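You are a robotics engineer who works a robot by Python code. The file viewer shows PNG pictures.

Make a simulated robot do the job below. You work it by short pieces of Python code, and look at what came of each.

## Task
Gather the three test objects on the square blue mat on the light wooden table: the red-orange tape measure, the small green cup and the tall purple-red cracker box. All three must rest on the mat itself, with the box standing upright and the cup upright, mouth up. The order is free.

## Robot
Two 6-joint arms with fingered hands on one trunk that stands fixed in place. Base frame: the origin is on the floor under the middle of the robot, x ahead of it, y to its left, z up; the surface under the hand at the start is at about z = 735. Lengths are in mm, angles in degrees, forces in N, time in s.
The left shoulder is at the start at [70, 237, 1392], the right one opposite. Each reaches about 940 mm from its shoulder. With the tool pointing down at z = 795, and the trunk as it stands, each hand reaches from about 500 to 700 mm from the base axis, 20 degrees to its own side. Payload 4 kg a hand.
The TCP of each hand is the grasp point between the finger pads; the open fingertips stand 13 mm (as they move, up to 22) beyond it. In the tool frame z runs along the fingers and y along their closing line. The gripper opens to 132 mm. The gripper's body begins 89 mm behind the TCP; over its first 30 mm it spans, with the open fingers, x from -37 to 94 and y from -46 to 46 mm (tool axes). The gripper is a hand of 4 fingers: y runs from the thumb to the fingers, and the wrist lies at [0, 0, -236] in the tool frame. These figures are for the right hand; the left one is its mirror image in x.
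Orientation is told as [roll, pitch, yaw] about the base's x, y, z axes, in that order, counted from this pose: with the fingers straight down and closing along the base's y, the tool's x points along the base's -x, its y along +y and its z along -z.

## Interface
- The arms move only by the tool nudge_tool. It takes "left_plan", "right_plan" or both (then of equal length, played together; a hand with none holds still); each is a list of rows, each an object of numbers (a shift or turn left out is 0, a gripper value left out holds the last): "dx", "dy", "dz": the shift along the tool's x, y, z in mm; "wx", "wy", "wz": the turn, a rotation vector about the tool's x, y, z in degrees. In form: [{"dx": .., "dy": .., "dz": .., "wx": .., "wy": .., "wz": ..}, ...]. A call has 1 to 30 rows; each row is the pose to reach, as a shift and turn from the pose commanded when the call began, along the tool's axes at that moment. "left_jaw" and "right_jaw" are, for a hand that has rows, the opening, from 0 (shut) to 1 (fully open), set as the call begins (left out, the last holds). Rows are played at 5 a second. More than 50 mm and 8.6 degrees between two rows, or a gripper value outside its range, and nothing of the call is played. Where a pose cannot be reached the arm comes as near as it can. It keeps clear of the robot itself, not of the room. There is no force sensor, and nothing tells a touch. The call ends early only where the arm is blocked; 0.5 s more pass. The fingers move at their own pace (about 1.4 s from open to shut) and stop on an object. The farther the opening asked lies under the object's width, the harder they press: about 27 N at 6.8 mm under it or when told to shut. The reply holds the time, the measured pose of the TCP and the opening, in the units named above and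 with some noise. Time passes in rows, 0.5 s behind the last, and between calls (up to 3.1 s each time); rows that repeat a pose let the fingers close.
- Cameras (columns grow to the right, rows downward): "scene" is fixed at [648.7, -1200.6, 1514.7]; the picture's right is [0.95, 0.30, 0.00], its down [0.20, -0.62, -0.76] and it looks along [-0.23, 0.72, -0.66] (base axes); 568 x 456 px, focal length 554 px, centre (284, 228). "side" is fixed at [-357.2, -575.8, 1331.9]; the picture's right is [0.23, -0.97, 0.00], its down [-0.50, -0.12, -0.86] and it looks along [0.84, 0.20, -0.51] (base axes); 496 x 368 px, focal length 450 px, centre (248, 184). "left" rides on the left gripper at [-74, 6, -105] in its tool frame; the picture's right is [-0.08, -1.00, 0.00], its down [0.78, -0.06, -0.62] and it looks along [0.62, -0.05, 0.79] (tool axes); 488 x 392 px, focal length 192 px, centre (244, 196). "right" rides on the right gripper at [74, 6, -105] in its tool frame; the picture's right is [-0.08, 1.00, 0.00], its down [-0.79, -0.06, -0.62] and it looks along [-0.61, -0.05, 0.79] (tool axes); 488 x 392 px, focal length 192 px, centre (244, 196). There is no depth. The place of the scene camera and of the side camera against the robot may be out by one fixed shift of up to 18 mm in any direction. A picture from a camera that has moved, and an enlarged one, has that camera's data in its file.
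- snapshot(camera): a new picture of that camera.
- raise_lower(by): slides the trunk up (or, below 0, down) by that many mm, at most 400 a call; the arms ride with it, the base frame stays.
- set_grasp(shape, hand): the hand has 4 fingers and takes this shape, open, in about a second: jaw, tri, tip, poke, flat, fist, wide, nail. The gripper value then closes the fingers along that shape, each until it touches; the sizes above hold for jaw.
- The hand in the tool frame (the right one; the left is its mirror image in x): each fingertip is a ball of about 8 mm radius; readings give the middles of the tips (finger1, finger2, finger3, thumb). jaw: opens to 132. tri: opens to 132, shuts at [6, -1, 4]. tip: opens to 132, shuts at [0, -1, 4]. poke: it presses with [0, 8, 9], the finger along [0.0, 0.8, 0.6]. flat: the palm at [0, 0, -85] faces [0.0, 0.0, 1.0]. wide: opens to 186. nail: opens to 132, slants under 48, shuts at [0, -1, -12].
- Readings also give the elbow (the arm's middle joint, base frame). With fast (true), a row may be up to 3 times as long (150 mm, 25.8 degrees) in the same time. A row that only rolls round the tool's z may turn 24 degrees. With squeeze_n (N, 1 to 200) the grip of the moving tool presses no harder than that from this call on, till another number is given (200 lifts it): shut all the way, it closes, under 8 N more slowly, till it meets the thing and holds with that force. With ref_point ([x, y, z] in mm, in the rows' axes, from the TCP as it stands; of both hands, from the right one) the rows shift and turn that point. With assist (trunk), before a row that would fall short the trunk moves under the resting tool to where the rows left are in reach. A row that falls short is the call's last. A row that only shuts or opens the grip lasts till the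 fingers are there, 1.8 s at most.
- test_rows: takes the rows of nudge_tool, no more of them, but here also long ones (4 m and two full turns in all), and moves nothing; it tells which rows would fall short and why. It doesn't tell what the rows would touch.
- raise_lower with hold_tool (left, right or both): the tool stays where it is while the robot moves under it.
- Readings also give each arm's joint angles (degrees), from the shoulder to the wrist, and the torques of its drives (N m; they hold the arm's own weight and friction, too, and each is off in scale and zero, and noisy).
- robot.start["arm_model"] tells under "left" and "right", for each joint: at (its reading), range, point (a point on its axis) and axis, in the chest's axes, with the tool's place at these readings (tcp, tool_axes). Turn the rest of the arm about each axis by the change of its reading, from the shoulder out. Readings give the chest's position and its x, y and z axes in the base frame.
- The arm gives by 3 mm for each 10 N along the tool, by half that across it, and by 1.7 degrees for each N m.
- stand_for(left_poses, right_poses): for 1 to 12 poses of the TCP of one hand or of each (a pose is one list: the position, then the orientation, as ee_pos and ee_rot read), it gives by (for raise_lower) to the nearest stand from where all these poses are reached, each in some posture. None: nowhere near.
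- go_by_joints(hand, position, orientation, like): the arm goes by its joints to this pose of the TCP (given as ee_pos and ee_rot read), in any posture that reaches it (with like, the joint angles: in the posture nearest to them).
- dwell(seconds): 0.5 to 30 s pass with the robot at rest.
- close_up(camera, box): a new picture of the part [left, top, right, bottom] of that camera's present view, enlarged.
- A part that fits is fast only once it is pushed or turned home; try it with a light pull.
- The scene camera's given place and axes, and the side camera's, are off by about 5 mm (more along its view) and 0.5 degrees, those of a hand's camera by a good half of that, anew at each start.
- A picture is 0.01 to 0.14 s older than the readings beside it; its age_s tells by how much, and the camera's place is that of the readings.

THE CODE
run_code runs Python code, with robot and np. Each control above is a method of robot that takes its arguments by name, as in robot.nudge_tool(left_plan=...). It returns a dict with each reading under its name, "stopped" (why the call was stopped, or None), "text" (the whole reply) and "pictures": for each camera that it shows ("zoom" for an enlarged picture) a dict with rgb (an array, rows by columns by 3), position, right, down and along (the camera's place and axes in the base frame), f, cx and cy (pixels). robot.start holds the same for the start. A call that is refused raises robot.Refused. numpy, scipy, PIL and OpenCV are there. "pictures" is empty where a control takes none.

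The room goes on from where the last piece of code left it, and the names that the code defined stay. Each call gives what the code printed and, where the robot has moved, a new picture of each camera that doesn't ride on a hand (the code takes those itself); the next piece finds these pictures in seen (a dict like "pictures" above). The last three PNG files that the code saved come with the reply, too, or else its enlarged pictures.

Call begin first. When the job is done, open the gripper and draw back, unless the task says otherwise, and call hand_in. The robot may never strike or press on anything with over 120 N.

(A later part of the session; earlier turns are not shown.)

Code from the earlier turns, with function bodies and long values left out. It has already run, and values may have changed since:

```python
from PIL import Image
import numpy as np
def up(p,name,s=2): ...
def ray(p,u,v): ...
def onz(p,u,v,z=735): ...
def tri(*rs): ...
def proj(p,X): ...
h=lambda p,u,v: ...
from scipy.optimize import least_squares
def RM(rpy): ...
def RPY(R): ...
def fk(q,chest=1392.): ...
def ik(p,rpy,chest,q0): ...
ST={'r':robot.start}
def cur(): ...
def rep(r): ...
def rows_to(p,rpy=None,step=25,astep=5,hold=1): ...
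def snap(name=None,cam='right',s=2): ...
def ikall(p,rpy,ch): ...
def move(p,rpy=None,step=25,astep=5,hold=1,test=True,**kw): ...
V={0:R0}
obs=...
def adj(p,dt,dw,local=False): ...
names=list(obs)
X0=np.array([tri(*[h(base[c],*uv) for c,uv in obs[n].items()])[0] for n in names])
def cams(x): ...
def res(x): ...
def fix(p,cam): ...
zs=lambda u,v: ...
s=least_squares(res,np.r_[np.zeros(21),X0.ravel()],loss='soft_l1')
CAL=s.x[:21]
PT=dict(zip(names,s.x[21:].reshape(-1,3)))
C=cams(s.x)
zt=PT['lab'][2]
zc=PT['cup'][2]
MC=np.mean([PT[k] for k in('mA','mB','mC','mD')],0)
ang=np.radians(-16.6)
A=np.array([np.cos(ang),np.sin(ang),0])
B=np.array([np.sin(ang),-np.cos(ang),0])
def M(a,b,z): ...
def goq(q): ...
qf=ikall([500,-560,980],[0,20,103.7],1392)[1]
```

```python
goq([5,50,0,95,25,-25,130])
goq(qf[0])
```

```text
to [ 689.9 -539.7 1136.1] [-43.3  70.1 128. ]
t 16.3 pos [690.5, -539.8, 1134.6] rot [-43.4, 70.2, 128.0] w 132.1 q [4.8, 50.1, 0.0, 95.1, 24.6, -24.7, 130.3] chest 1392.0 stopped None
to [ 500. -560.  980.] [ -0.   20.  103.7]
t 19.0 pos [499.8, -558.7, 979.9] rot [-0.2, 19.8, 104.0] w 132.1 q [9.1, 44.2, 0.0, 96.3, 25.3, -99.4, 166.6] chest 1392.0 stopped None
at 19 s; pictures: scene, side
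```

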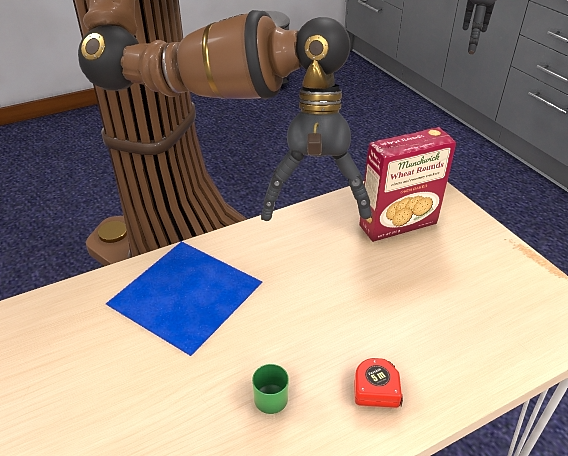

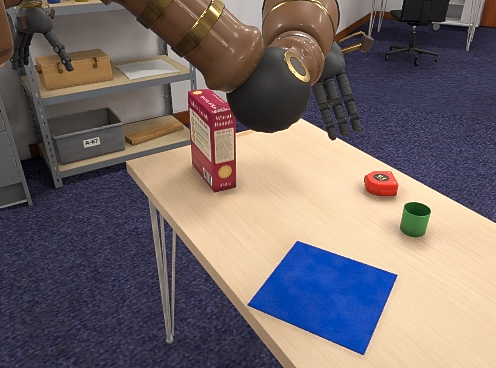

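```python
G=[0,20,103.7]
move([600,-650,1010],G)
rep(robot.raise_lower(by=-110))
move([635,-675,980],G)
rep(robot.raise_lower(by=-110))
move([638,-678,830],G)
V[4]=snap('v4.png')
```

```text
t 21.2 pos [597.8, -651.9, 1009.4] rot [0.6, 20.0, 103.6] w 132.1 q [35.9, 38.1, 0.0, 62.3, 13.5, -92.6, 146.9] chest 1392.0 stopped None
t 23.0 pos [598.1, -652.3, 900.9] rot [0.3, 20.1, 103.7] w 132.1 q [35.9, 38.1, 0.0, 62.4, 13.5, -92.5, 147.0] chest 1282.3 stopped None
t 24.6 pos [634.7, -673.1, 980.1] rot [0.0, 19.9, 103.5] w 132.1 q [51.2, 37.0, 0.0, 51.5, 7.4, -95.0, 140.3] chest 1282.2 stopped None
t 26.5 pos [634.1, -674.4, 870.9] rot [-0.1, 20.0, 103.4] w 132.1 q [51.1, 37.0, 0.0, 51.4, 7.4, -94.8, 140.3] chest 1172.9 stopped None
t 28.3 pos [637.6, -676.7, 828.2] rot [0.0, 19.9, 103.3] w 132.1 q [49.8, 36.0, 0.0, 46.9, 7.1, -89.1, 140.9] chest 1172.8 stopped None
at 28 s; pictures: scene, side, v4.png
```

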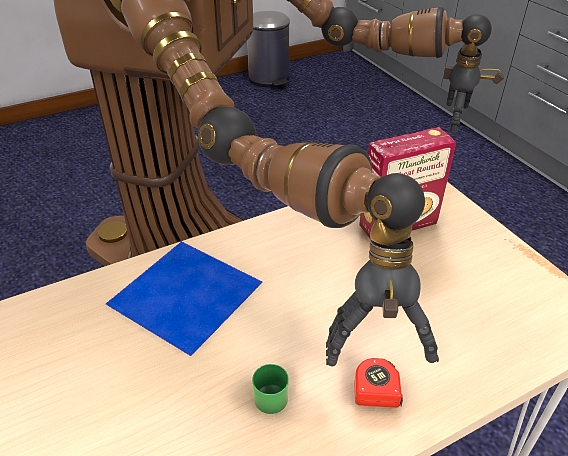

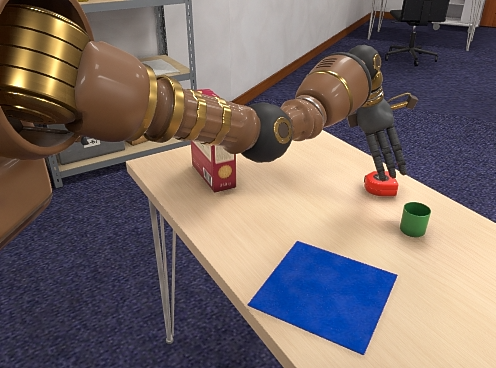

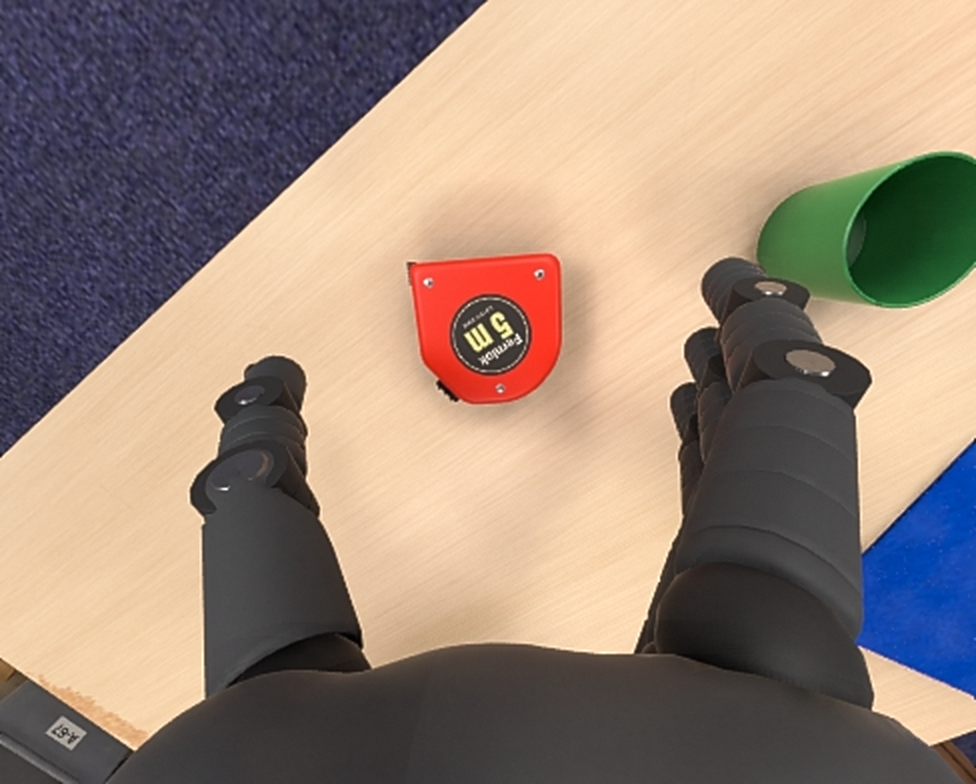

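```python
p4=fix(V[4],'right')
for n,uv in dict(s1=(539,274),s2=(429,283),s3=(500,388),lab=(490,334)).items():
    print(n,PT[n],onz(p4,uv[0]/2,uv[1]/2,774), tri(h(p4,*uv),*[h(C[c],*w) for c,w in obs[n].items() if c in(0,1,3)]))
ex=np.array([np.cos(np.radians(13.7)),np.sin(np.radians(13.7)),0]);ey=np.array([-ex[1],ex[0],0])
for uv in[(414,268),(421,356),(561,262),(563,350),(490,257),(490,404),(446,390)]:
    P=onz(p4,uv[0]/2,uv[1]/2,771);d=P-[641,-684,0];print(uv,P,round(d@ex,1),round(d@ey,1))
print('cup',onz(p4,765/2,250/2,737))
```

```text
s1 [ 620.6 -709.   773.9] [ 622.1 -710.   774. ] (array([ 622.4, -709.9,  772.9]), [0.4, 0.8, 0.4, 1.6])
s2 [ 668.8 -697.3  774. ] [ 670.4 -698.4  774. ] (array([ 670.6, -698.3,  772.6]), [0.0, 0.3, 0.3])
s3 [ 629.  -653.6  773.6] [ 630.4 -654.5  774. ] (array([ 630.4, -654.2,  772.5]), [0.2, 0.9, 0.3, 0.5])
lab [ 637.4 -678.5  774.2] [ 639.4 -680.   774. ] (array([ 639.5, -679.7,  772.1]), [0.0, 0.5, 0.4, 0.4])
(414, 268) [ 678.4 -703.7  771. ] 31.6 -28.0
(421, 356) [ 671.  -663.4  771. ] 34.0 12.9
(561, 262) [ 613.1 -716.6  771. ] -34.8 -25.1
(563, 350) [ 603.5 -677.5  771. ] -34.8 15.2
(490, 257) [ 644.9 -713.7  771. ] -3.3 -29.8
(490, 404) [ 633.8 -644.4  771. ] 2.4 40.2
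(446, 390) [ 656.8 -648.1  771. ] 23.8 31.2
cup [ 505.1 -739.9  737. ]
at 28 s; pictures: none, as the robot has not moved
```

```python
def jaw(v,n=3,**kw):
    r=robot.nudge_tool(right_plan=[{'dx':0}]*n,right_jaw=v,**kw);rep(r);print('  tips',r['right_fingertips']);return r
for w in (54,68,96): jaw(w/132)
```

```text
t 30.7 pos [637.9, -675.4, 828.3] rot [-0.1, 19.9, 103.3] w 54.2 q [50.0, 35.9, 0.0, 46.7, 7.0, -89.0, 140.9] chest 1172.0 stopped None
  tips [[22.5, 35.3, 5.5], [0.1, 35.4, 5.5], [-22.8, 34.5, 4.9], [0.0, -37.3, 4.1]]
t 31.9 pos [637.9, -675.4, 828.3] rot [-0.1, 19.9, 103.3] w 66.4 q [50.0, 35.9, 0.0, 46.7, 7.0, -89.0, 140.9] chest 1172.0 stopped None
  tips [[23.7, 41.1, 5.4], [-0.3, 40.4, 4.7], [-22.9, 40.8, 4.7], [-0.2, -43.0, 4.5]]
t 33.5 pos [637.9, -675.4, 828.3] rot [-0.1, 19.9, 103.3] w 92.3 q [50.0, 35.9, 0.0, 46.7, 7.0, -89.0, 140.9] chest 1172.0 stopped None
  tips [[23.2, 55.5, 5.1], [0.1, 55.3, 4.0], [-23.1, 56.0, 4.9], [0.4, -56.5, 4.0]]
at 34 s; pictures: scene, side
```

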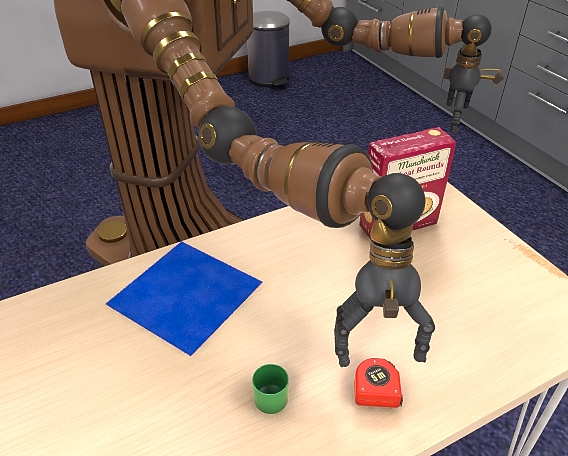

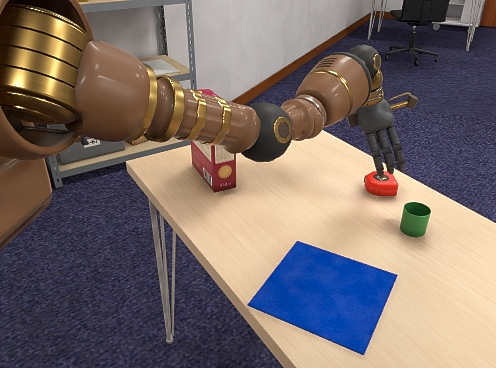

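```python
move([639,-681.5,790],G,step=15)
move([639,-681.5,762],G,step=8,hold=2)
V[5]=snap('v5.png')
z=robot.close_up(camera='scene',box=[320,320,440,416]);Image.fromarray(z['pictures']['zoom']['rgb']).save('z1.png')
z=robot.close_up(camera='side',box=[340,140,440,214]);Image.fromarray(z['pictures']['zoom']['rgb']).save('z2.png')
```

```text
t 34.8 pos [639.6, -684.6, 790.8] rot [-0.1, 19.9, 104.0] w 92.3 q [51.3, 35.0, 0.0, 38.7, 6.0, -82.0, 139.8] chest 1172.0 stopped None
t 36.5 pos [638.2, -680.4, 762.8] rot [0.1, 20.3, 103.9] w 92.3 q [50.0, 33.9, 0.0, 36.2, 5.3, -78.1, 140.8] chest 1172.0 stopped None
at 37 s; pictures: scene, side, v5.png, z1.png, z2.png
```

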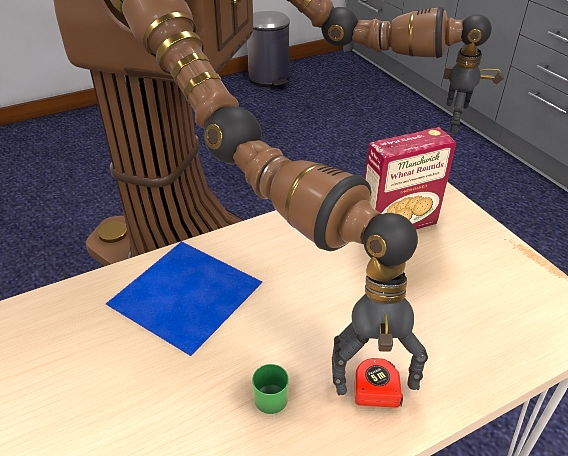

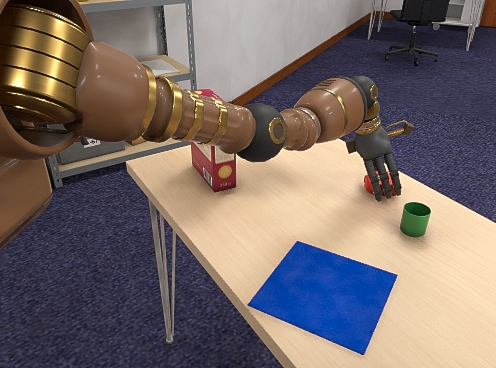

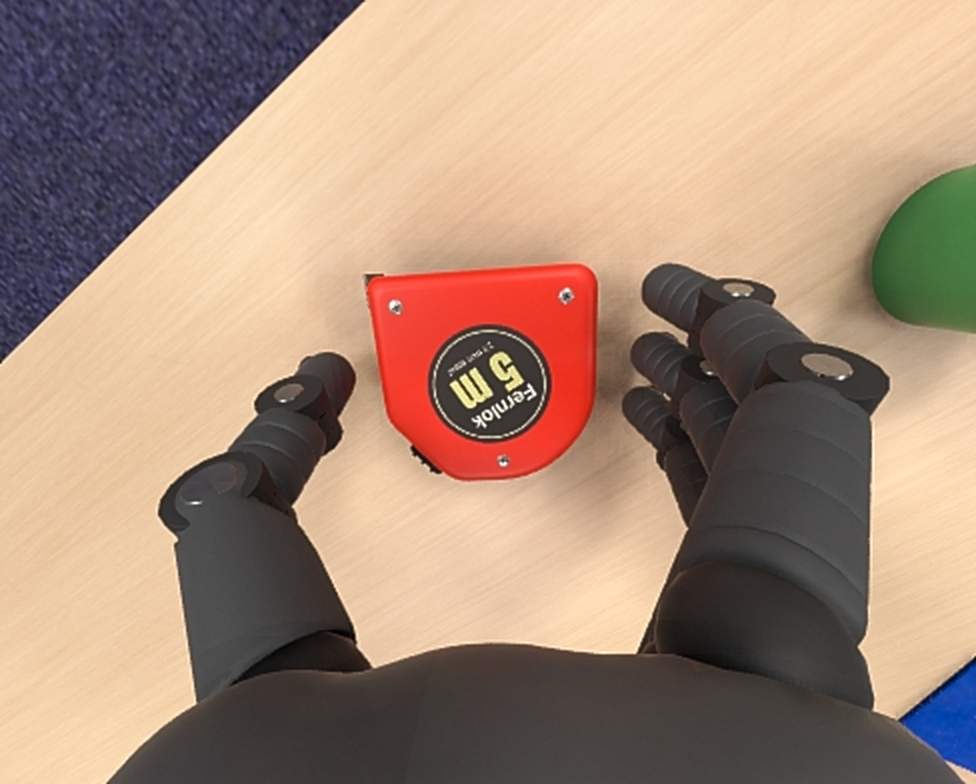

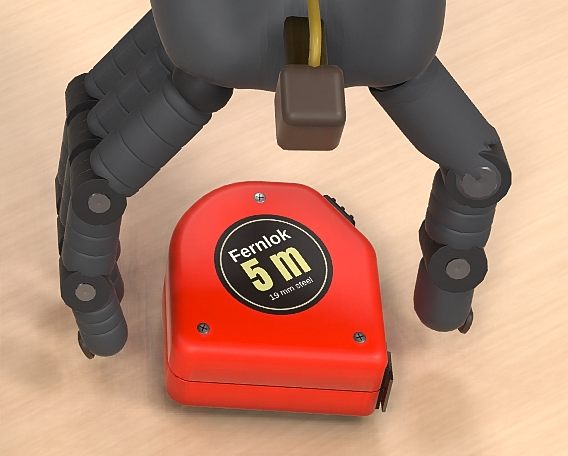

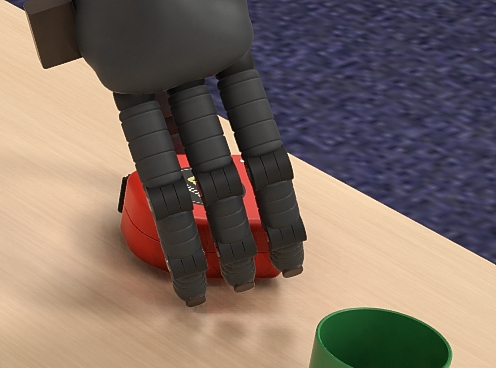

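```python
rep(robot.nudge_tool(right_plan=[{'dy':-2}]*2))
jaw(0,n=4,squeeze_n=20)
ZT=ST['r']['right_ee_pos'][2]
V[6]=snap('v5.png')
P,_=cur()
move(P+[0,0,35],G,step=8)
print(ST['r']['right_fingertips'])
V[7]=snap('v6.png')
z=robot.close_up(camera='scene',box=[320,320,440,416]);Image.fromarray(z['pictures']['zoom']['rgb']).save('z1.png')
```

```text
t 37.2 pos [640.8, -680.1, 762.4] rot [0.1, 20.2, 103.9] w 92.3 q [50.8, 33.7, 0.0, 35.0, 4.9, -77.6, 140.6] chest 1172.0 stopped None
t 39.6 pos [640.7, -680.2, 762.1] rot [0.2, 20.2, 103.9] w 61.9 q [50.8, 33.7, 0.0, 34.9, 4.9, -77.6, 140.6] chest 1172.0 stopped None
  tips [[23.5, 37.9, 5.2], [0.0, 37.5, 5.1], [-23.2, 33.0, 5.3], [-0.5, -44.2, 3.2]]
t 41.3 pos [641.8, -680.6, 797.7] rot [0.1, 20.2, 103.9] w 61.9 q [50.5, 34.8, 0.0, 40.8, 5.8, -83.2, 140.4] chest 1172.0 stopped None
[[23.5, 37.9, 5.2], [0.0, 37.5, 5.1], [-23.2, 33.0, 5.3], [-0.5, -44.2, 3.2]]
at 41 s; pictures: scene, side, v5.png, v6.png, z1.png
```

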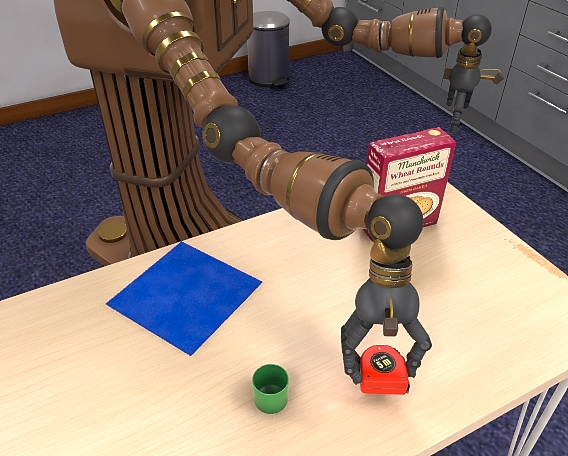

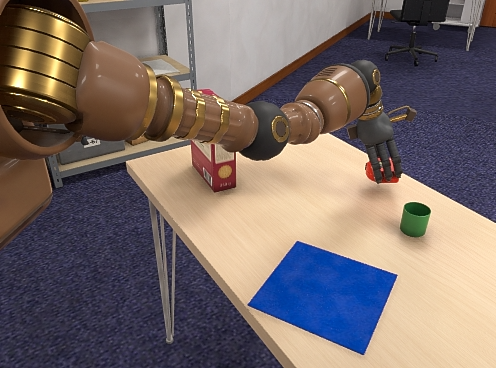

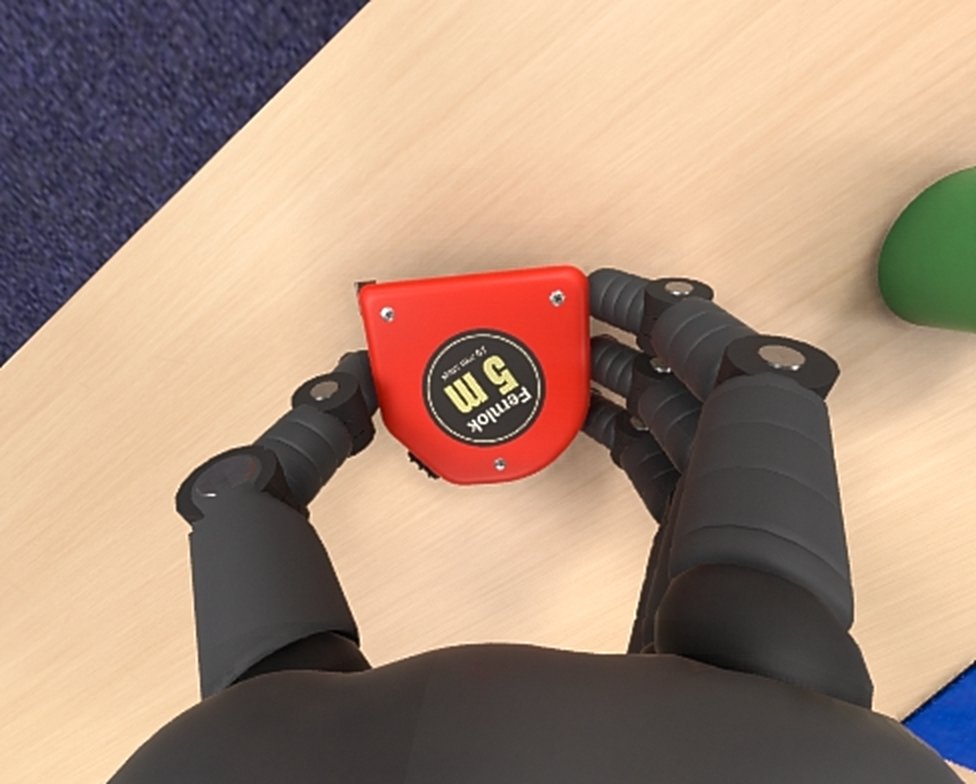

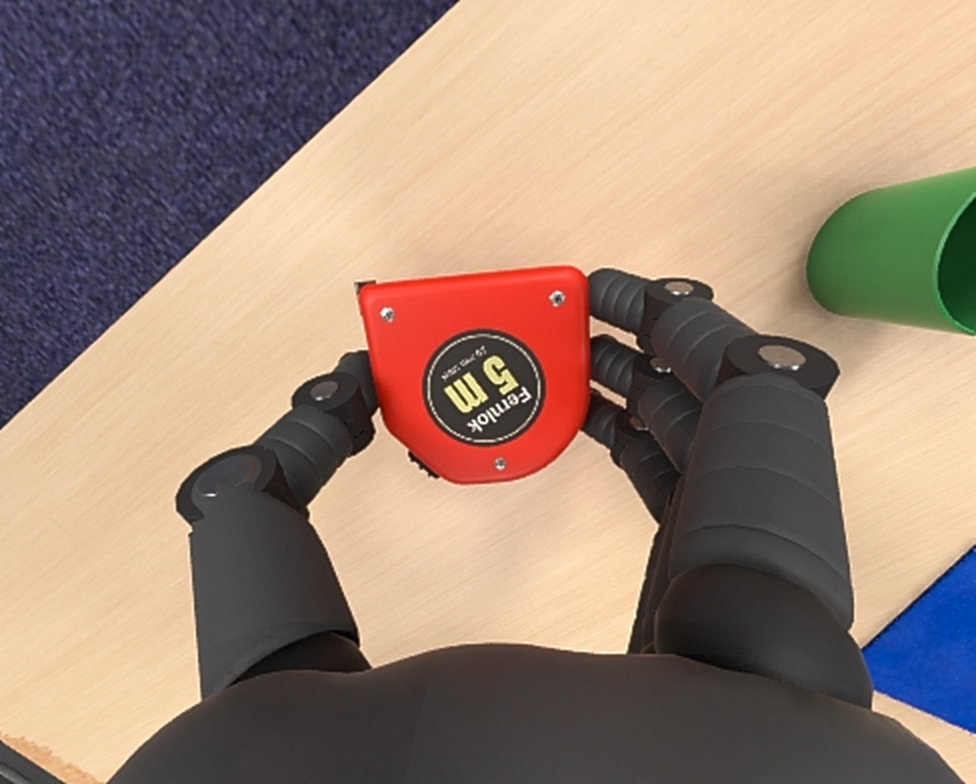

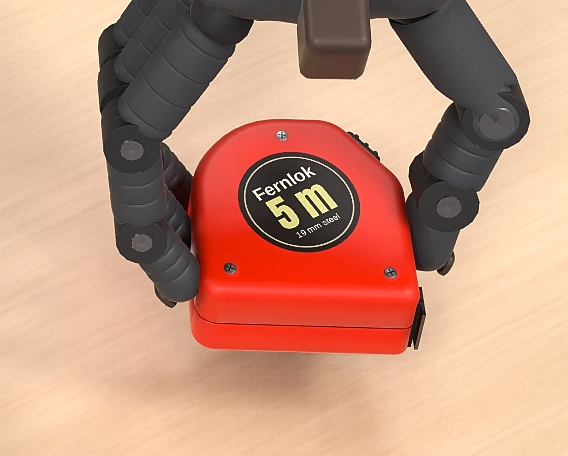

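```python
rep(robot.raise_lower(by=120))
move([520,-600,850],[0,20,125],step=20)
rep(robot.raise_lower(by=140))
move([420,-570,840],[0,20,148],step=20)
GT=[0,20,163.4]
move(M(-42,-42,805),GT,step=20)
V[8]=snap('v5.png')
```

```text
t 43.3 pos [641.2, -680.9, 914.3] rot [0.1, 20.2, 103.9] w 22.4 q [50.5, 34.8, 0.0, 40.8, 5.8, -83.2, 140.4] chest 1292.5 stopped None
t 45.9 pos [518.2, -600.5, 852.1] rot [0.1, 19.9, 124.7] w 0.0 q [7.3, 48.0, 0.0, 88.4, 31.7, -84.5, 144.0] chest 1292.5 stopped None
t 48.2 pos [518.9, -599.4, 990.3] rot [0.1, 19.9, 124.7] w 0.0 q [7.3, 48.1, 0.0, 88.5, 31.8, -84.6, 144.0] chest 1430.3 stopped None
t 51.0 pos [420.9, -569.8, 842.2] rot [-0.4, 19.8, 148.0] w 0.0 q [-16.1, 46.7, 0.0, 88.3, 35.4, -55.7, 125.7] chest 1430.4 stopped None
t 53.8 pos [230.3, -525.2, 805.6] rot [0.1, 20.3, 163.3] w 0.0 q [-52.8, 55.9, 0.0, 101.6, 23.6, -28.6, 138.2] chest 1432.2 stopped None
at 54 s; pictures: scene, side, v5.png
```

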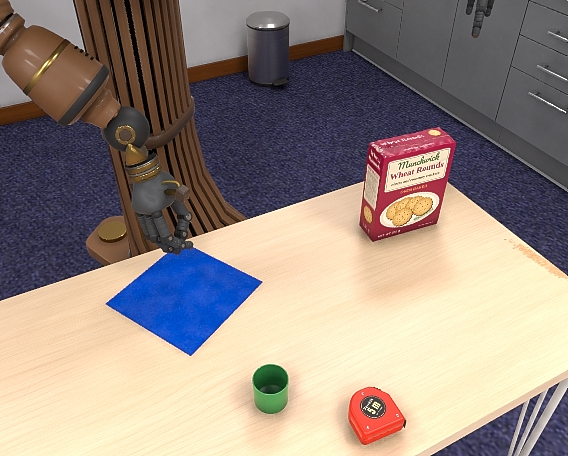

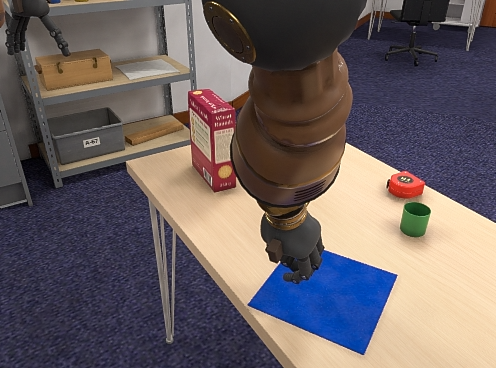

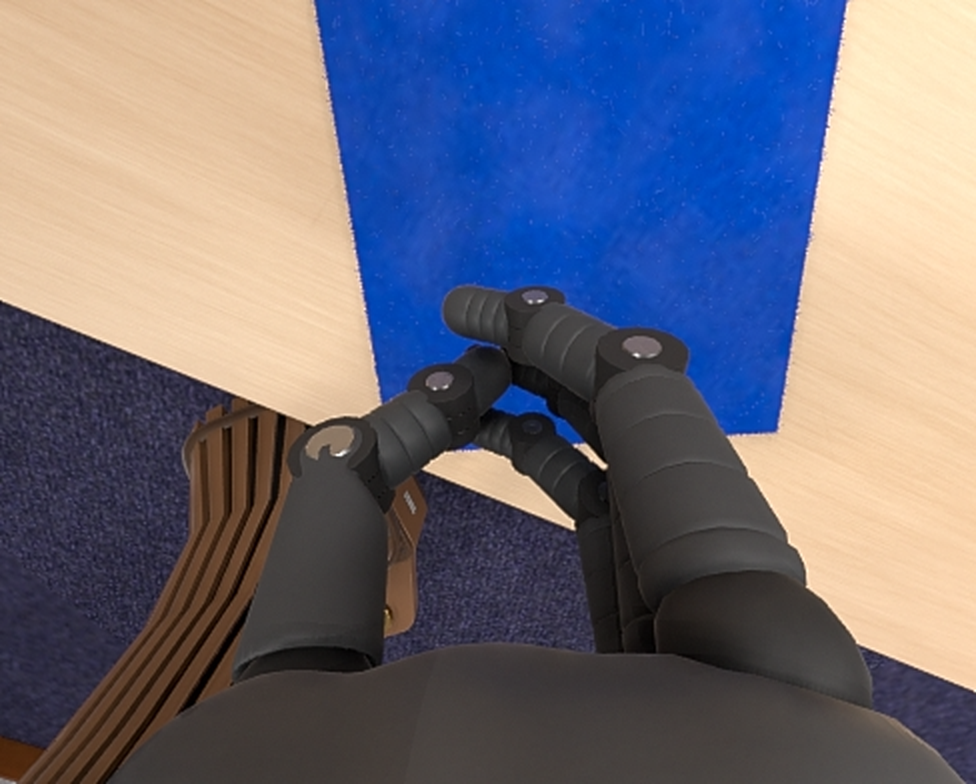

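```python
jaw(1.0)
def zoom(cam,box,name):
    p=robot.close_up(camera=cam,box=box)['pictures']['zoom'];Image.fromarray(p['rgb']).save(name);return fix(p,cam)
Z1=zoom('scene',[328,372,428,452],'z1.png')
Z2=zoom('side',[366,160,450,222],'z2.png')
```

```text
t 55.1 pos [230.6, -525.4, 805.7] rot [0.1, 20.3, 163.3] w 131.3 q [-52.7, 55.9, 0.0, 101.6, 23.8, -28.6, 138.1] chest 1432.2 stopped None
  tips [[22.5, 74.3, 5.1], [-0.1, 74.3, 5.0], [-22.5, 73.8, 5.0], [-0.5, -74.9, 2.8]]
at 55 s; pictures: scene, side, z1.png, z2.png
```

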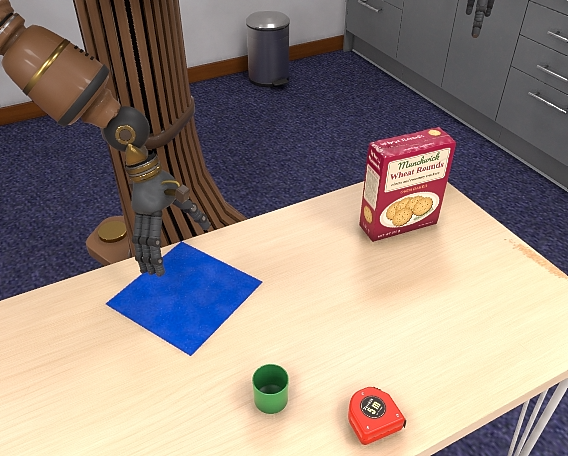

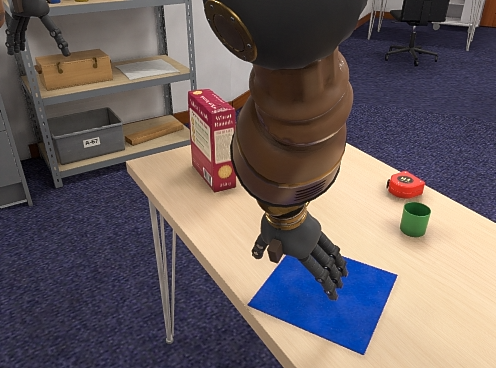

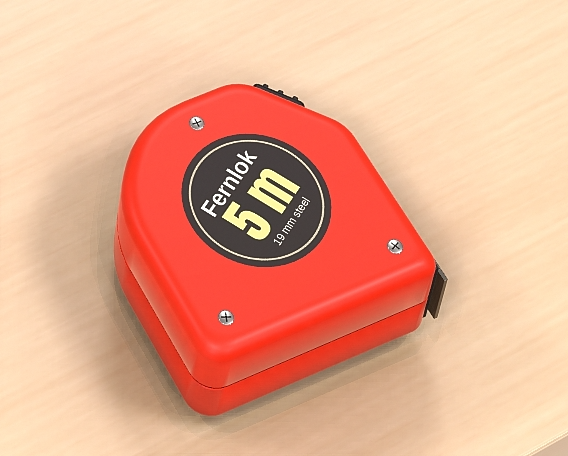

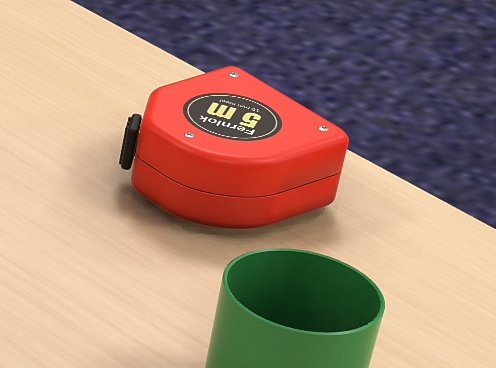

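```python
N={}
for n,a,b in[('s1',(226,317),(323,128)),('s2',(395,246),(233,74)),('s3',(197,123),(189,134)),('lab',(256,200),(233,118))]:
    N[n],e=tri(ray(Z1,*a),ray(Z2,*b));print(n,N[n],e,onz(Z1,*a,774))
d=N['s2']-N['s1'];TA=np.degrees(np.arctan2(d[1],d[0]));print(TA)
print('edge',onz(Z1,530,455,737),onz(Z1,567,433,737))
```

```text
s1 [ 639.4 -770.3  773.9] [0.5, 0.5] [ 639.6 -769.8  774. ]
s2 [ 677.3 -737.6  774.1] [0.4, 0.4] [ 677.5 -737.1  774. ]
s3 [ 621.7 -717.1  774. ] [0.3, 0.3] [ 621.8 -716.8  774. ]
lab [ 640.6 -735.2  773.4] [0.7, 0.7] [ 640.9 -734.8  774. ]
40.7594255423933
edge [ 720.9 -762.3  737. ] [ 729.3 -753.5  737. ]
at 55 s; pictures: none, as the robot has not moved
```

```python
G=[0,22,130.8]
for ch in(1150,1120,1100): print(ch,ikall([643,-738,761],G,ch)[1])
move(M(-30,-42,840),GT)
move([480,-580,960],[0,21,140])
rep(robot.raise_lower(by=-110))
move([580,-660,980],G)
rep(robot.raise_lower(by=-100))
move([620,-705,960],G)
rep(robot.raise_lower(by=-100))
move([640,-734,815],G,right_jaw=100/132)
V[9]=snap('v5.png')
```

```text
1150 (array([ 54.7,  39.9,   0. ,  27. ,  16. , -67.4, 105.6]), 0.0, array([ 312.1, -466.6, 1017.1]))
1120 (array([ 53.6,  41.1,   0. ,  33.3,  16.9, -72.8, 106.5]), 0.0, array([ 305.6, -472.1,  985.2]))
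1100 (array([ 53.7,  41.8,   0. ,  36.2,  17.1, -75.8, 106.9]), 0.0, array([ 303.7, -475.2,  967.3]))
t 56.3 pos [244.7, -529.4, 837.8] rot [0.4, 20.0, 163.4] w 131.4 q [-58.1, 67.2, 0.0, 106.6, 19.8, -28.6, 153.8] chest 1432.2 stopped None
t 59.1 pos [480.6, -580.3, 959.8] rot [-0.3, 20.5, 140.3] w 131.3 q [-7.1, 54.8, 0.0, 95.5, 39.7, -71.5, 137.0] chest 1432.2 stopped None
t 61.0 pos [480.6, -580.5, 849.5] rot [-0.3, 20.6, 140.4] w 131.3 q [-7.1, 54.5, 0.0, 95.3, 39.4, -71.3, 136.8] chest 1325.5 stopped None
t 63.6 pos [578.5, -660.4, 981.2] rot [0.3, 22.2, 130.8] w 131.3 q [25.0, 49.6, 0.0, 76.9, 32.0, -88.6, 127.1] chest 1325.5 stopped None
t 65.3 pos [579.8, -660.9, 882.1] rot [0.2, 22.3, 130.8] w 131.3 q [25.1, 49.6, 0.0, 76.9, 32.0, -88.8, 127.1] chest 1222.6 stopped None
t 66.9 pos [618.4, -703.8, 958.9] rot [0.2, 21.9, 130.8] w 131.3 q [45.2, 46.5, 0.0, 60.9, 23.8, -92.8, 114.5] chest 1221.2 stopped None
t 68.6 pos [618.3, -705.1, 858.2] rot [0.3, 22.0, 130.8] w 131.3 q [45.1, 46.5, 0.0, 60.9, 23.8, -92.7, 114.6] chest 1123.8 stopped None
t 70.2 pos [641.0, -734.5, 812.9] rot [-0.3, 21.8, 130.7] w 100.1 q [52.9, 43.0, 0.0, 42.4, 18.4, -81.4, 108.1] chest 1124.1 stopped None
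at 70 s; pictures: scene, side, v5.png
```

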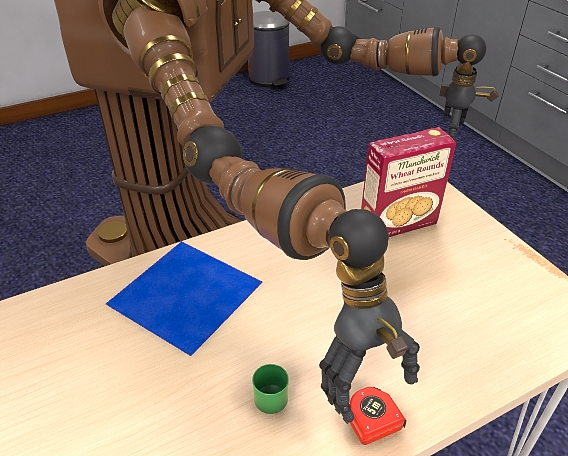

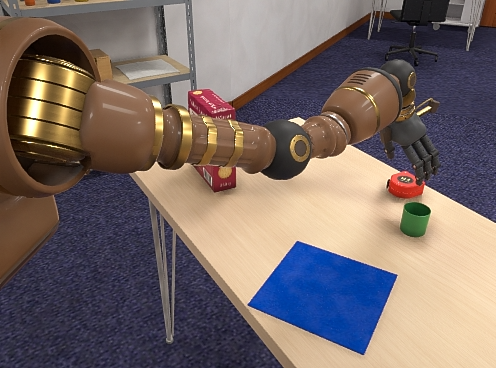

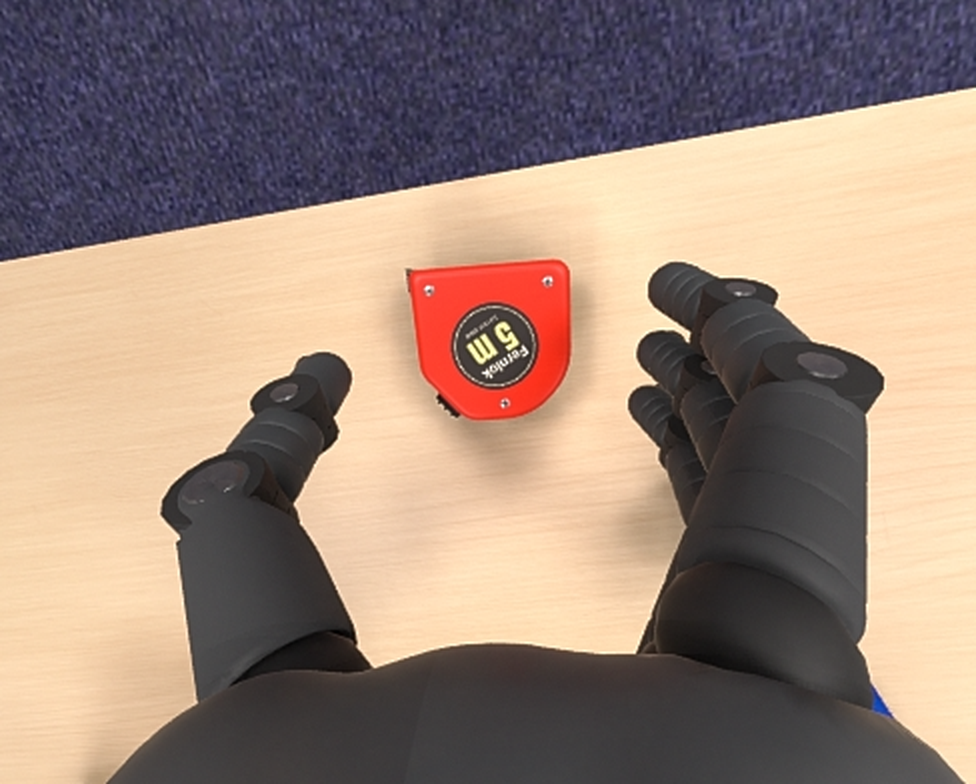

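```python
p=fix(V[9],'right')
L={n:onz(p,uv[0]/2,uv[1]/2,773) for n,uv in dict(s1=(547,282),s2=(429,290),s3=(505,403),lab=(494,345)).items()};print(L)
d=L['s2']-L['s1'];print(np.degrees(np.arctan2(d[1],d[0])))
ex=np.array([np.cos(np.radians(TA)),np.sin(np.radians(TA)),0]);ey=np.array([-ex[1],ex[0],0])
T=L['lab']-3.4*ey;T[2]=761;print(T)
move(T+[0,0,25],G,step=10,hold=2)
move(T,G,step=8,hold=2)
V[10]=snap('v5.png')
Z1=zoom('scene',[318,362,428,450],'z1.png')
Z2=zoom('side',[366,150,450,212],'z2.png')
```

```text
{'s1': array([ 641. , -770.4,  773. ]), 's2': array([ 679.2, -738.2,  773. ]), 's3': array([ 622.9, -717.3,  773. ]), 'lab': array([ 643. , -735.8,  773. ])}
40.12383268309022
[ 645.2 -738.4  761. ]
t 71.7 pos [644.1, -737.1, 787.1] rot [-0.1, 22.2, 130.8] w 99.1 q [52.9, 42.0, 0.0, 38.2, 17.6, -76.7, 107.4] chest 1124.1 stopped None
t 73.4 pos [647.0, -737.7, 761.2] rot [-0.1, 22.2, 130.8] w 99.1 q [54.3, 40.7, 0.0, 32.0, 16.3, -71.8, 106.5] chest 1124.1 stopped None
at 73 s; pictures: scene, side, v5.png, z1.png, z2.png
```

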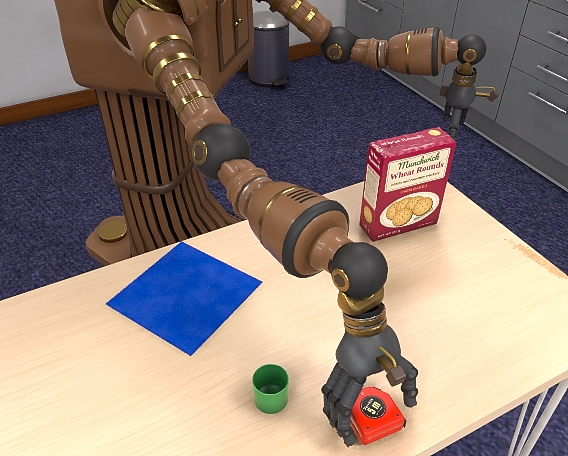

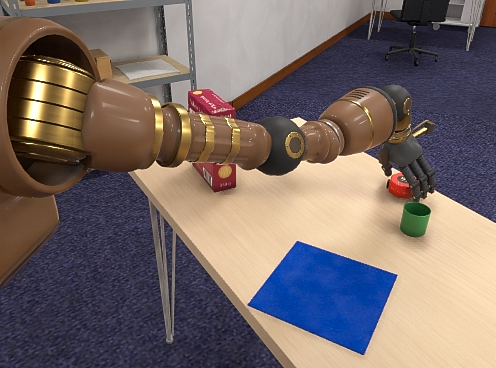

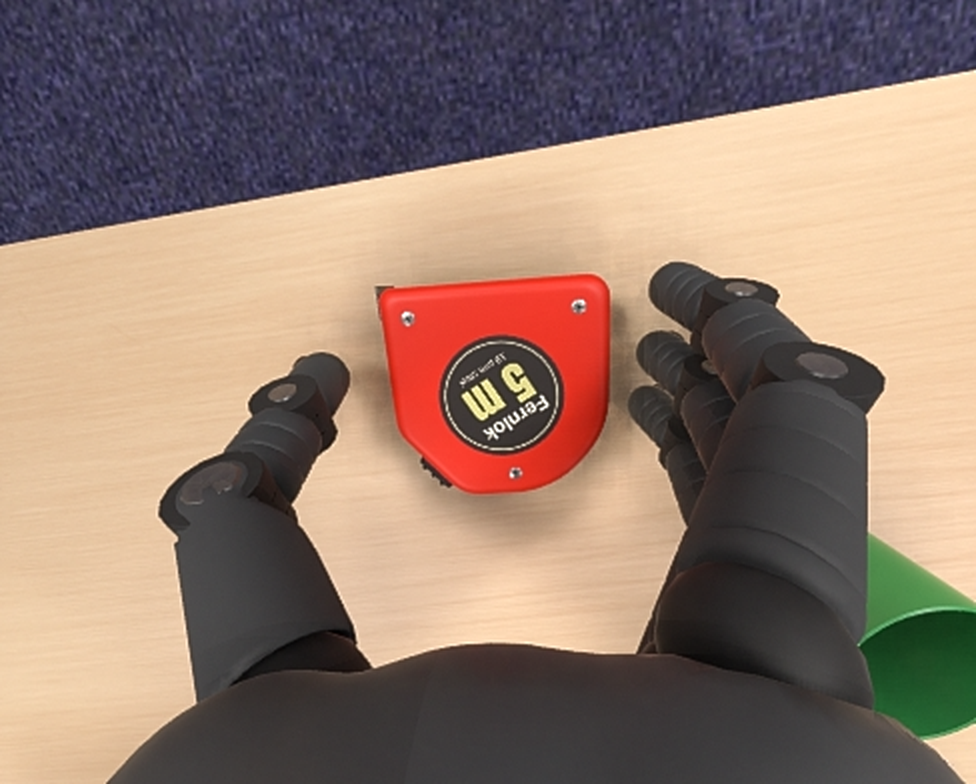

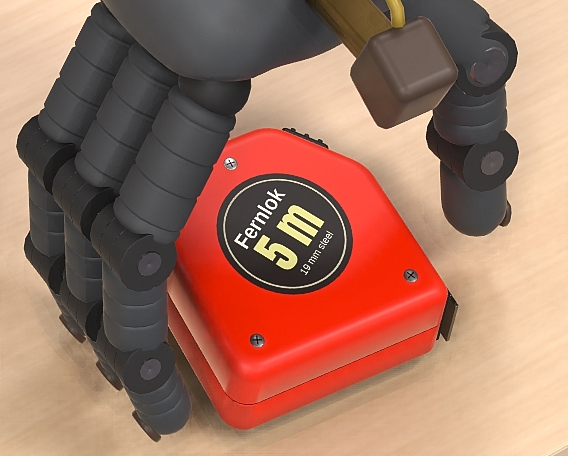

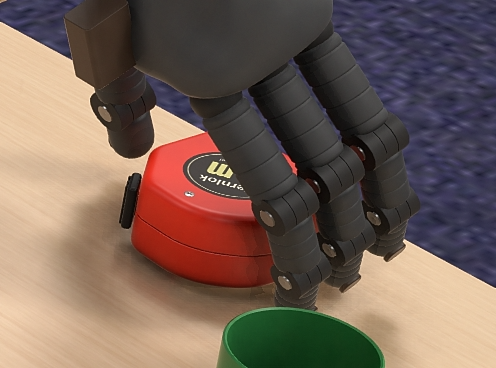

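```python
P,R=cur()
move(P+1.5*ey-0.5*ex,G,hold=1)
jaw(0,n=5,squeeze_n=22)
ZT=ST['r']['right_ee_pos'][2]
V[11]=snap('v5.png')
P,R=cur()
move(P+[0,0,15]+10*ey,G,step=5)
print(ST['r']['right_fingertips'])
rep(robot.dwell(seconds=4));print(ST['r']['right_fingertips'])
V[12]=snap('v6.png')
Z1=zoom('scene',[318,352,428,440],'z1.png')
```

```text
t 74.4 pos [644.5, -737.8, 761.0] rot [-0.3, 21.7, 130.7] w 99.1 q [53.9, 41.0, 0.0, 32.6, 17.0, -72.5, 106.4] chest 1124.1 stopped None
t 77.6 pos [644.5, -737.8, 760.7] rot [-0.2, 21.7, 130.7] w 61.8 q [54.0, 41.0, 0.0, 32.5, 17.0, -72.5, 106.3] chest 1124.1 stopped None
  tips [[23.2, 37.7, 5.1], [0.1, 38.2, 4.9], [-23.3, 36.3, 4.8], [-0.7, -42.2, 2.8]]
t 79.2 pos [638.8, -728.7, 776.2] rot [0.6, 21.9, 131.1] w 61.7 q [49.6, 42.0, 0.0, 41.7, 18.4, -77.8, 109.0] chest 1124.1 stopped None
[[23.2, 37.7, 5.1], [0.1, 38.2, 4.9], [-23.3, 36.3, 4.8], [-0.7, -42.2, 2.8]]
t 83.2 pos [639.0, -728.8, 776.6] rot [0.6, 22.0, 131.0] w 61.7 q [49.6, 42.0, 0.0, 41.7, 18.5, -77.8, 109.0] chest 1124.1 stopped None
[[23.2, 37.7, 5.1], [0.1, 38.2, 4.9], [-23.3, 36.3, 4.8], [-0.7, -42.2, 2.8]]
at 83 s; pictures: scene, side, v5.png, v6.png, z1.png
```

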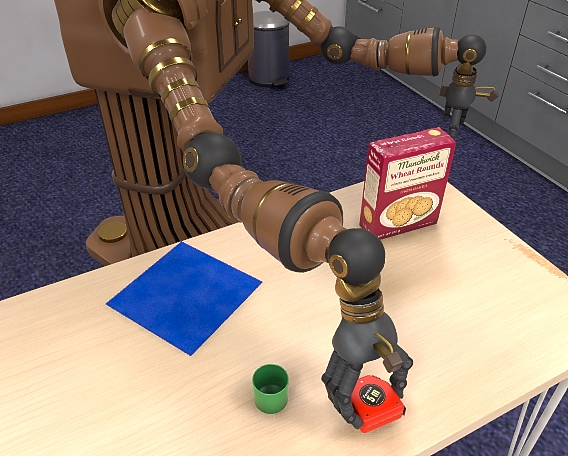

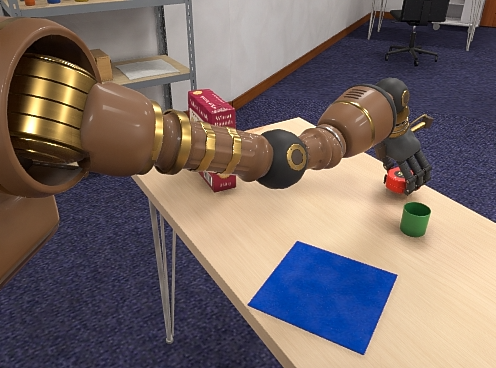

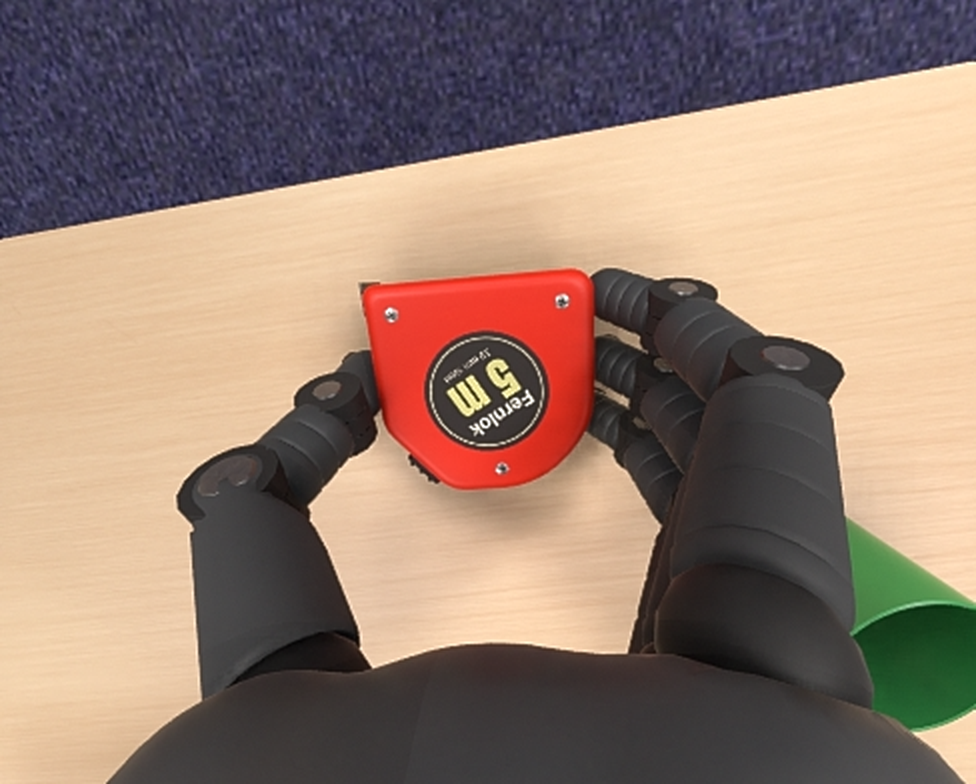

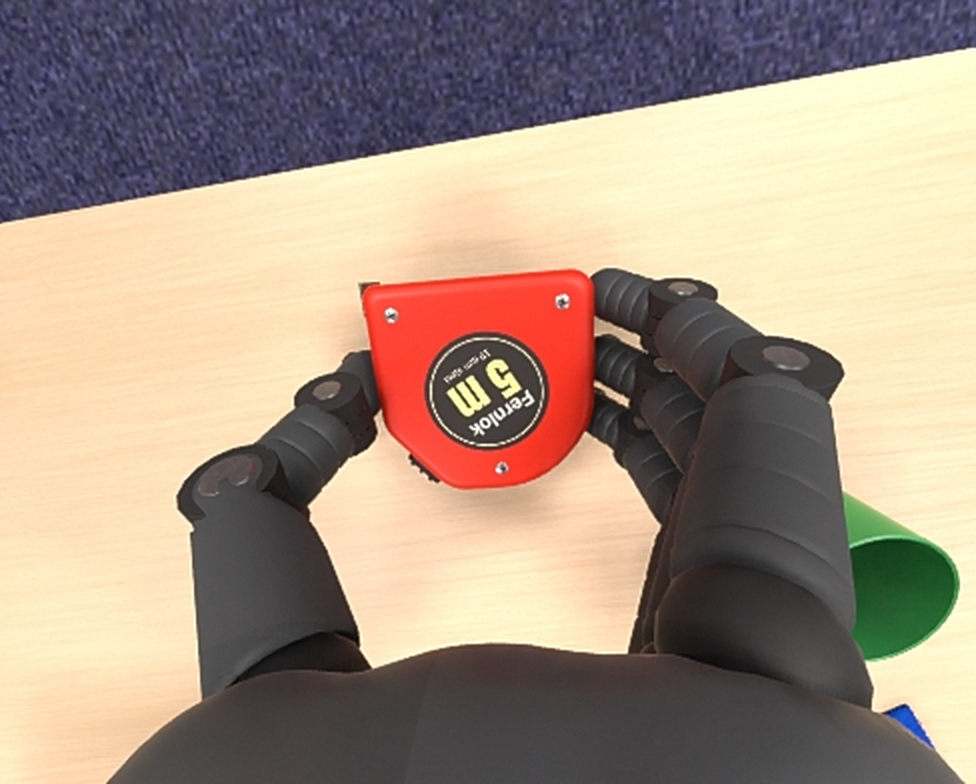

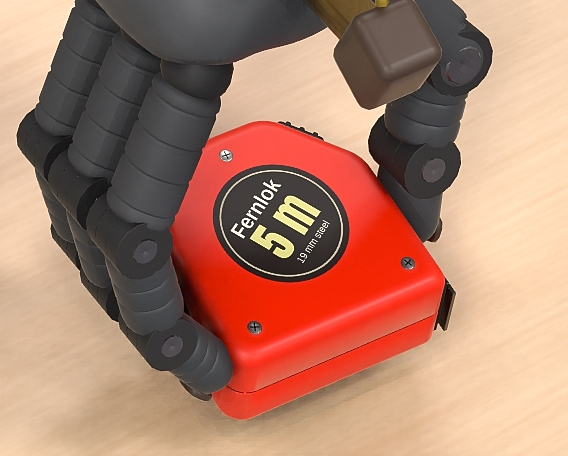

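```python
def held(lo,hi):
    w=ST['r']['right_gripper_width']
    if not lo<w<hi: raise RuntimeError('grip changed %s'%w)
print(ikall([600,-650,782],G,1124)[1])
move([600,-650,782],G,step=12);held(58,66)
r=rep(robot.raise_lower(by=170,hold_tool='right'));held(58,66)
move([500,-580,784],[0,21.7,140],step=12);held(58,66)
V[13]=snap('v5.png')
```

```text
(array([ 29.6,  45.5,   0. ,  73.4,  27.5, -89.5, 124.9]), 0.0, array([ 221.1, -492.1,  921.3]))
t 85.6 pos [599.6, -650.7, 781.1] rot [-0.1, 21.9, 130.7] w 61.7 q [29.4, 45.8, 0.0, 74.0, 28.0, -89.9, 125.2] chest 1124.1 stopped None
t 88.7 pos [599.1, -649.4, 782.9] rot [-0.6, 21.9, 130.7] w 61.7 q [26.8, 36.4, 0.0, 53.9, 21.2, -67.2, 121.3] chest 1291.2 stopped None
t 91.7 pos [498.9, -579.0, 783.0] rot [0.2, 21.8, 139.7] w 61.7 q [-1.9, 45.8, 0.0, 88.6, 31.1, -70.6, 132.2] chest 1291.2 stopped None
at 92 s; pictures: scene, side, v5.png
```

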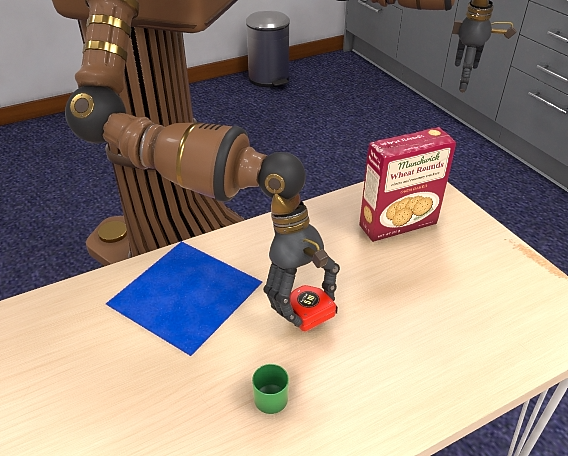

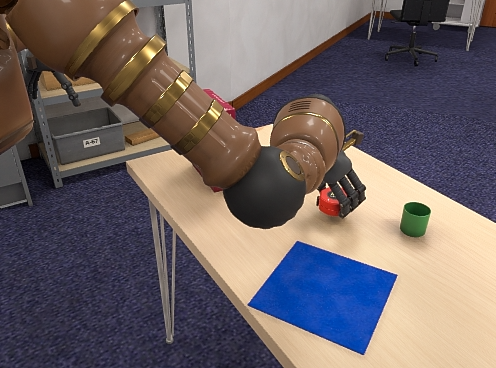

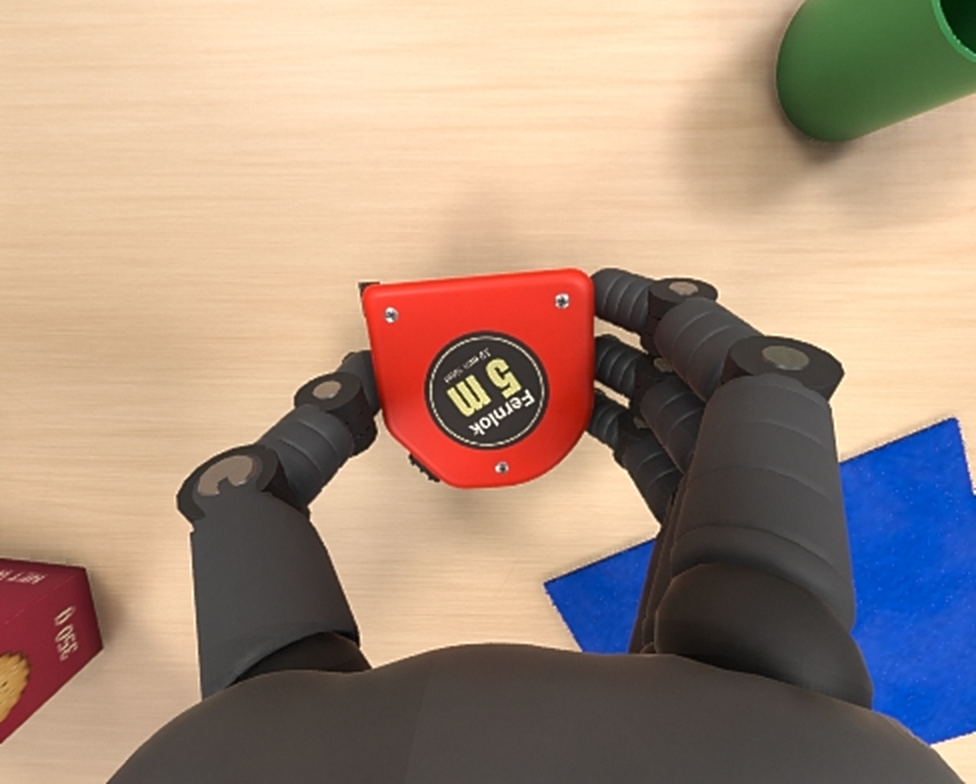

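```python
r=rep(robot.raise_lower(by=135,hold_tool='right'));held(58,66)
GT=[-0.2,21.7,163.4]
move([370,-550,784],[0,21.7,155],step=12);held(58,66)
move(M(-39,-41,780),GT,step=12);held(58,66)
V[14]=snap('v5.png')
```

```text
t 94.4 pos [500.8, -579.8, 782.4] rot [0.2, 21.8, 139.7] w 61.7 q [5.1, 32.1, 0.0, 63.9, 21.6, -53.8, 121.6] chest 1426.0 stopped None
t 97.4 pos [370.0, -550.7, 785.1] rot [0.0, 21.5, 155.0] w 61.6 q [-23.4, 42.7, 0.0, 86.9, 32.2, -44.9, 119.4] chest 1426.0 stopped None
t 100.7 pos [233.1, -526.7, 778.9] rot [0.0, 21.8, 163.5] w 61.7 q [-48.9, 50.1, 0.0, 97.4, 24.9, -27.4, 130.2] chest 1426.0 stopped None
at 101 s; pictures: scene, side, v5.png
```

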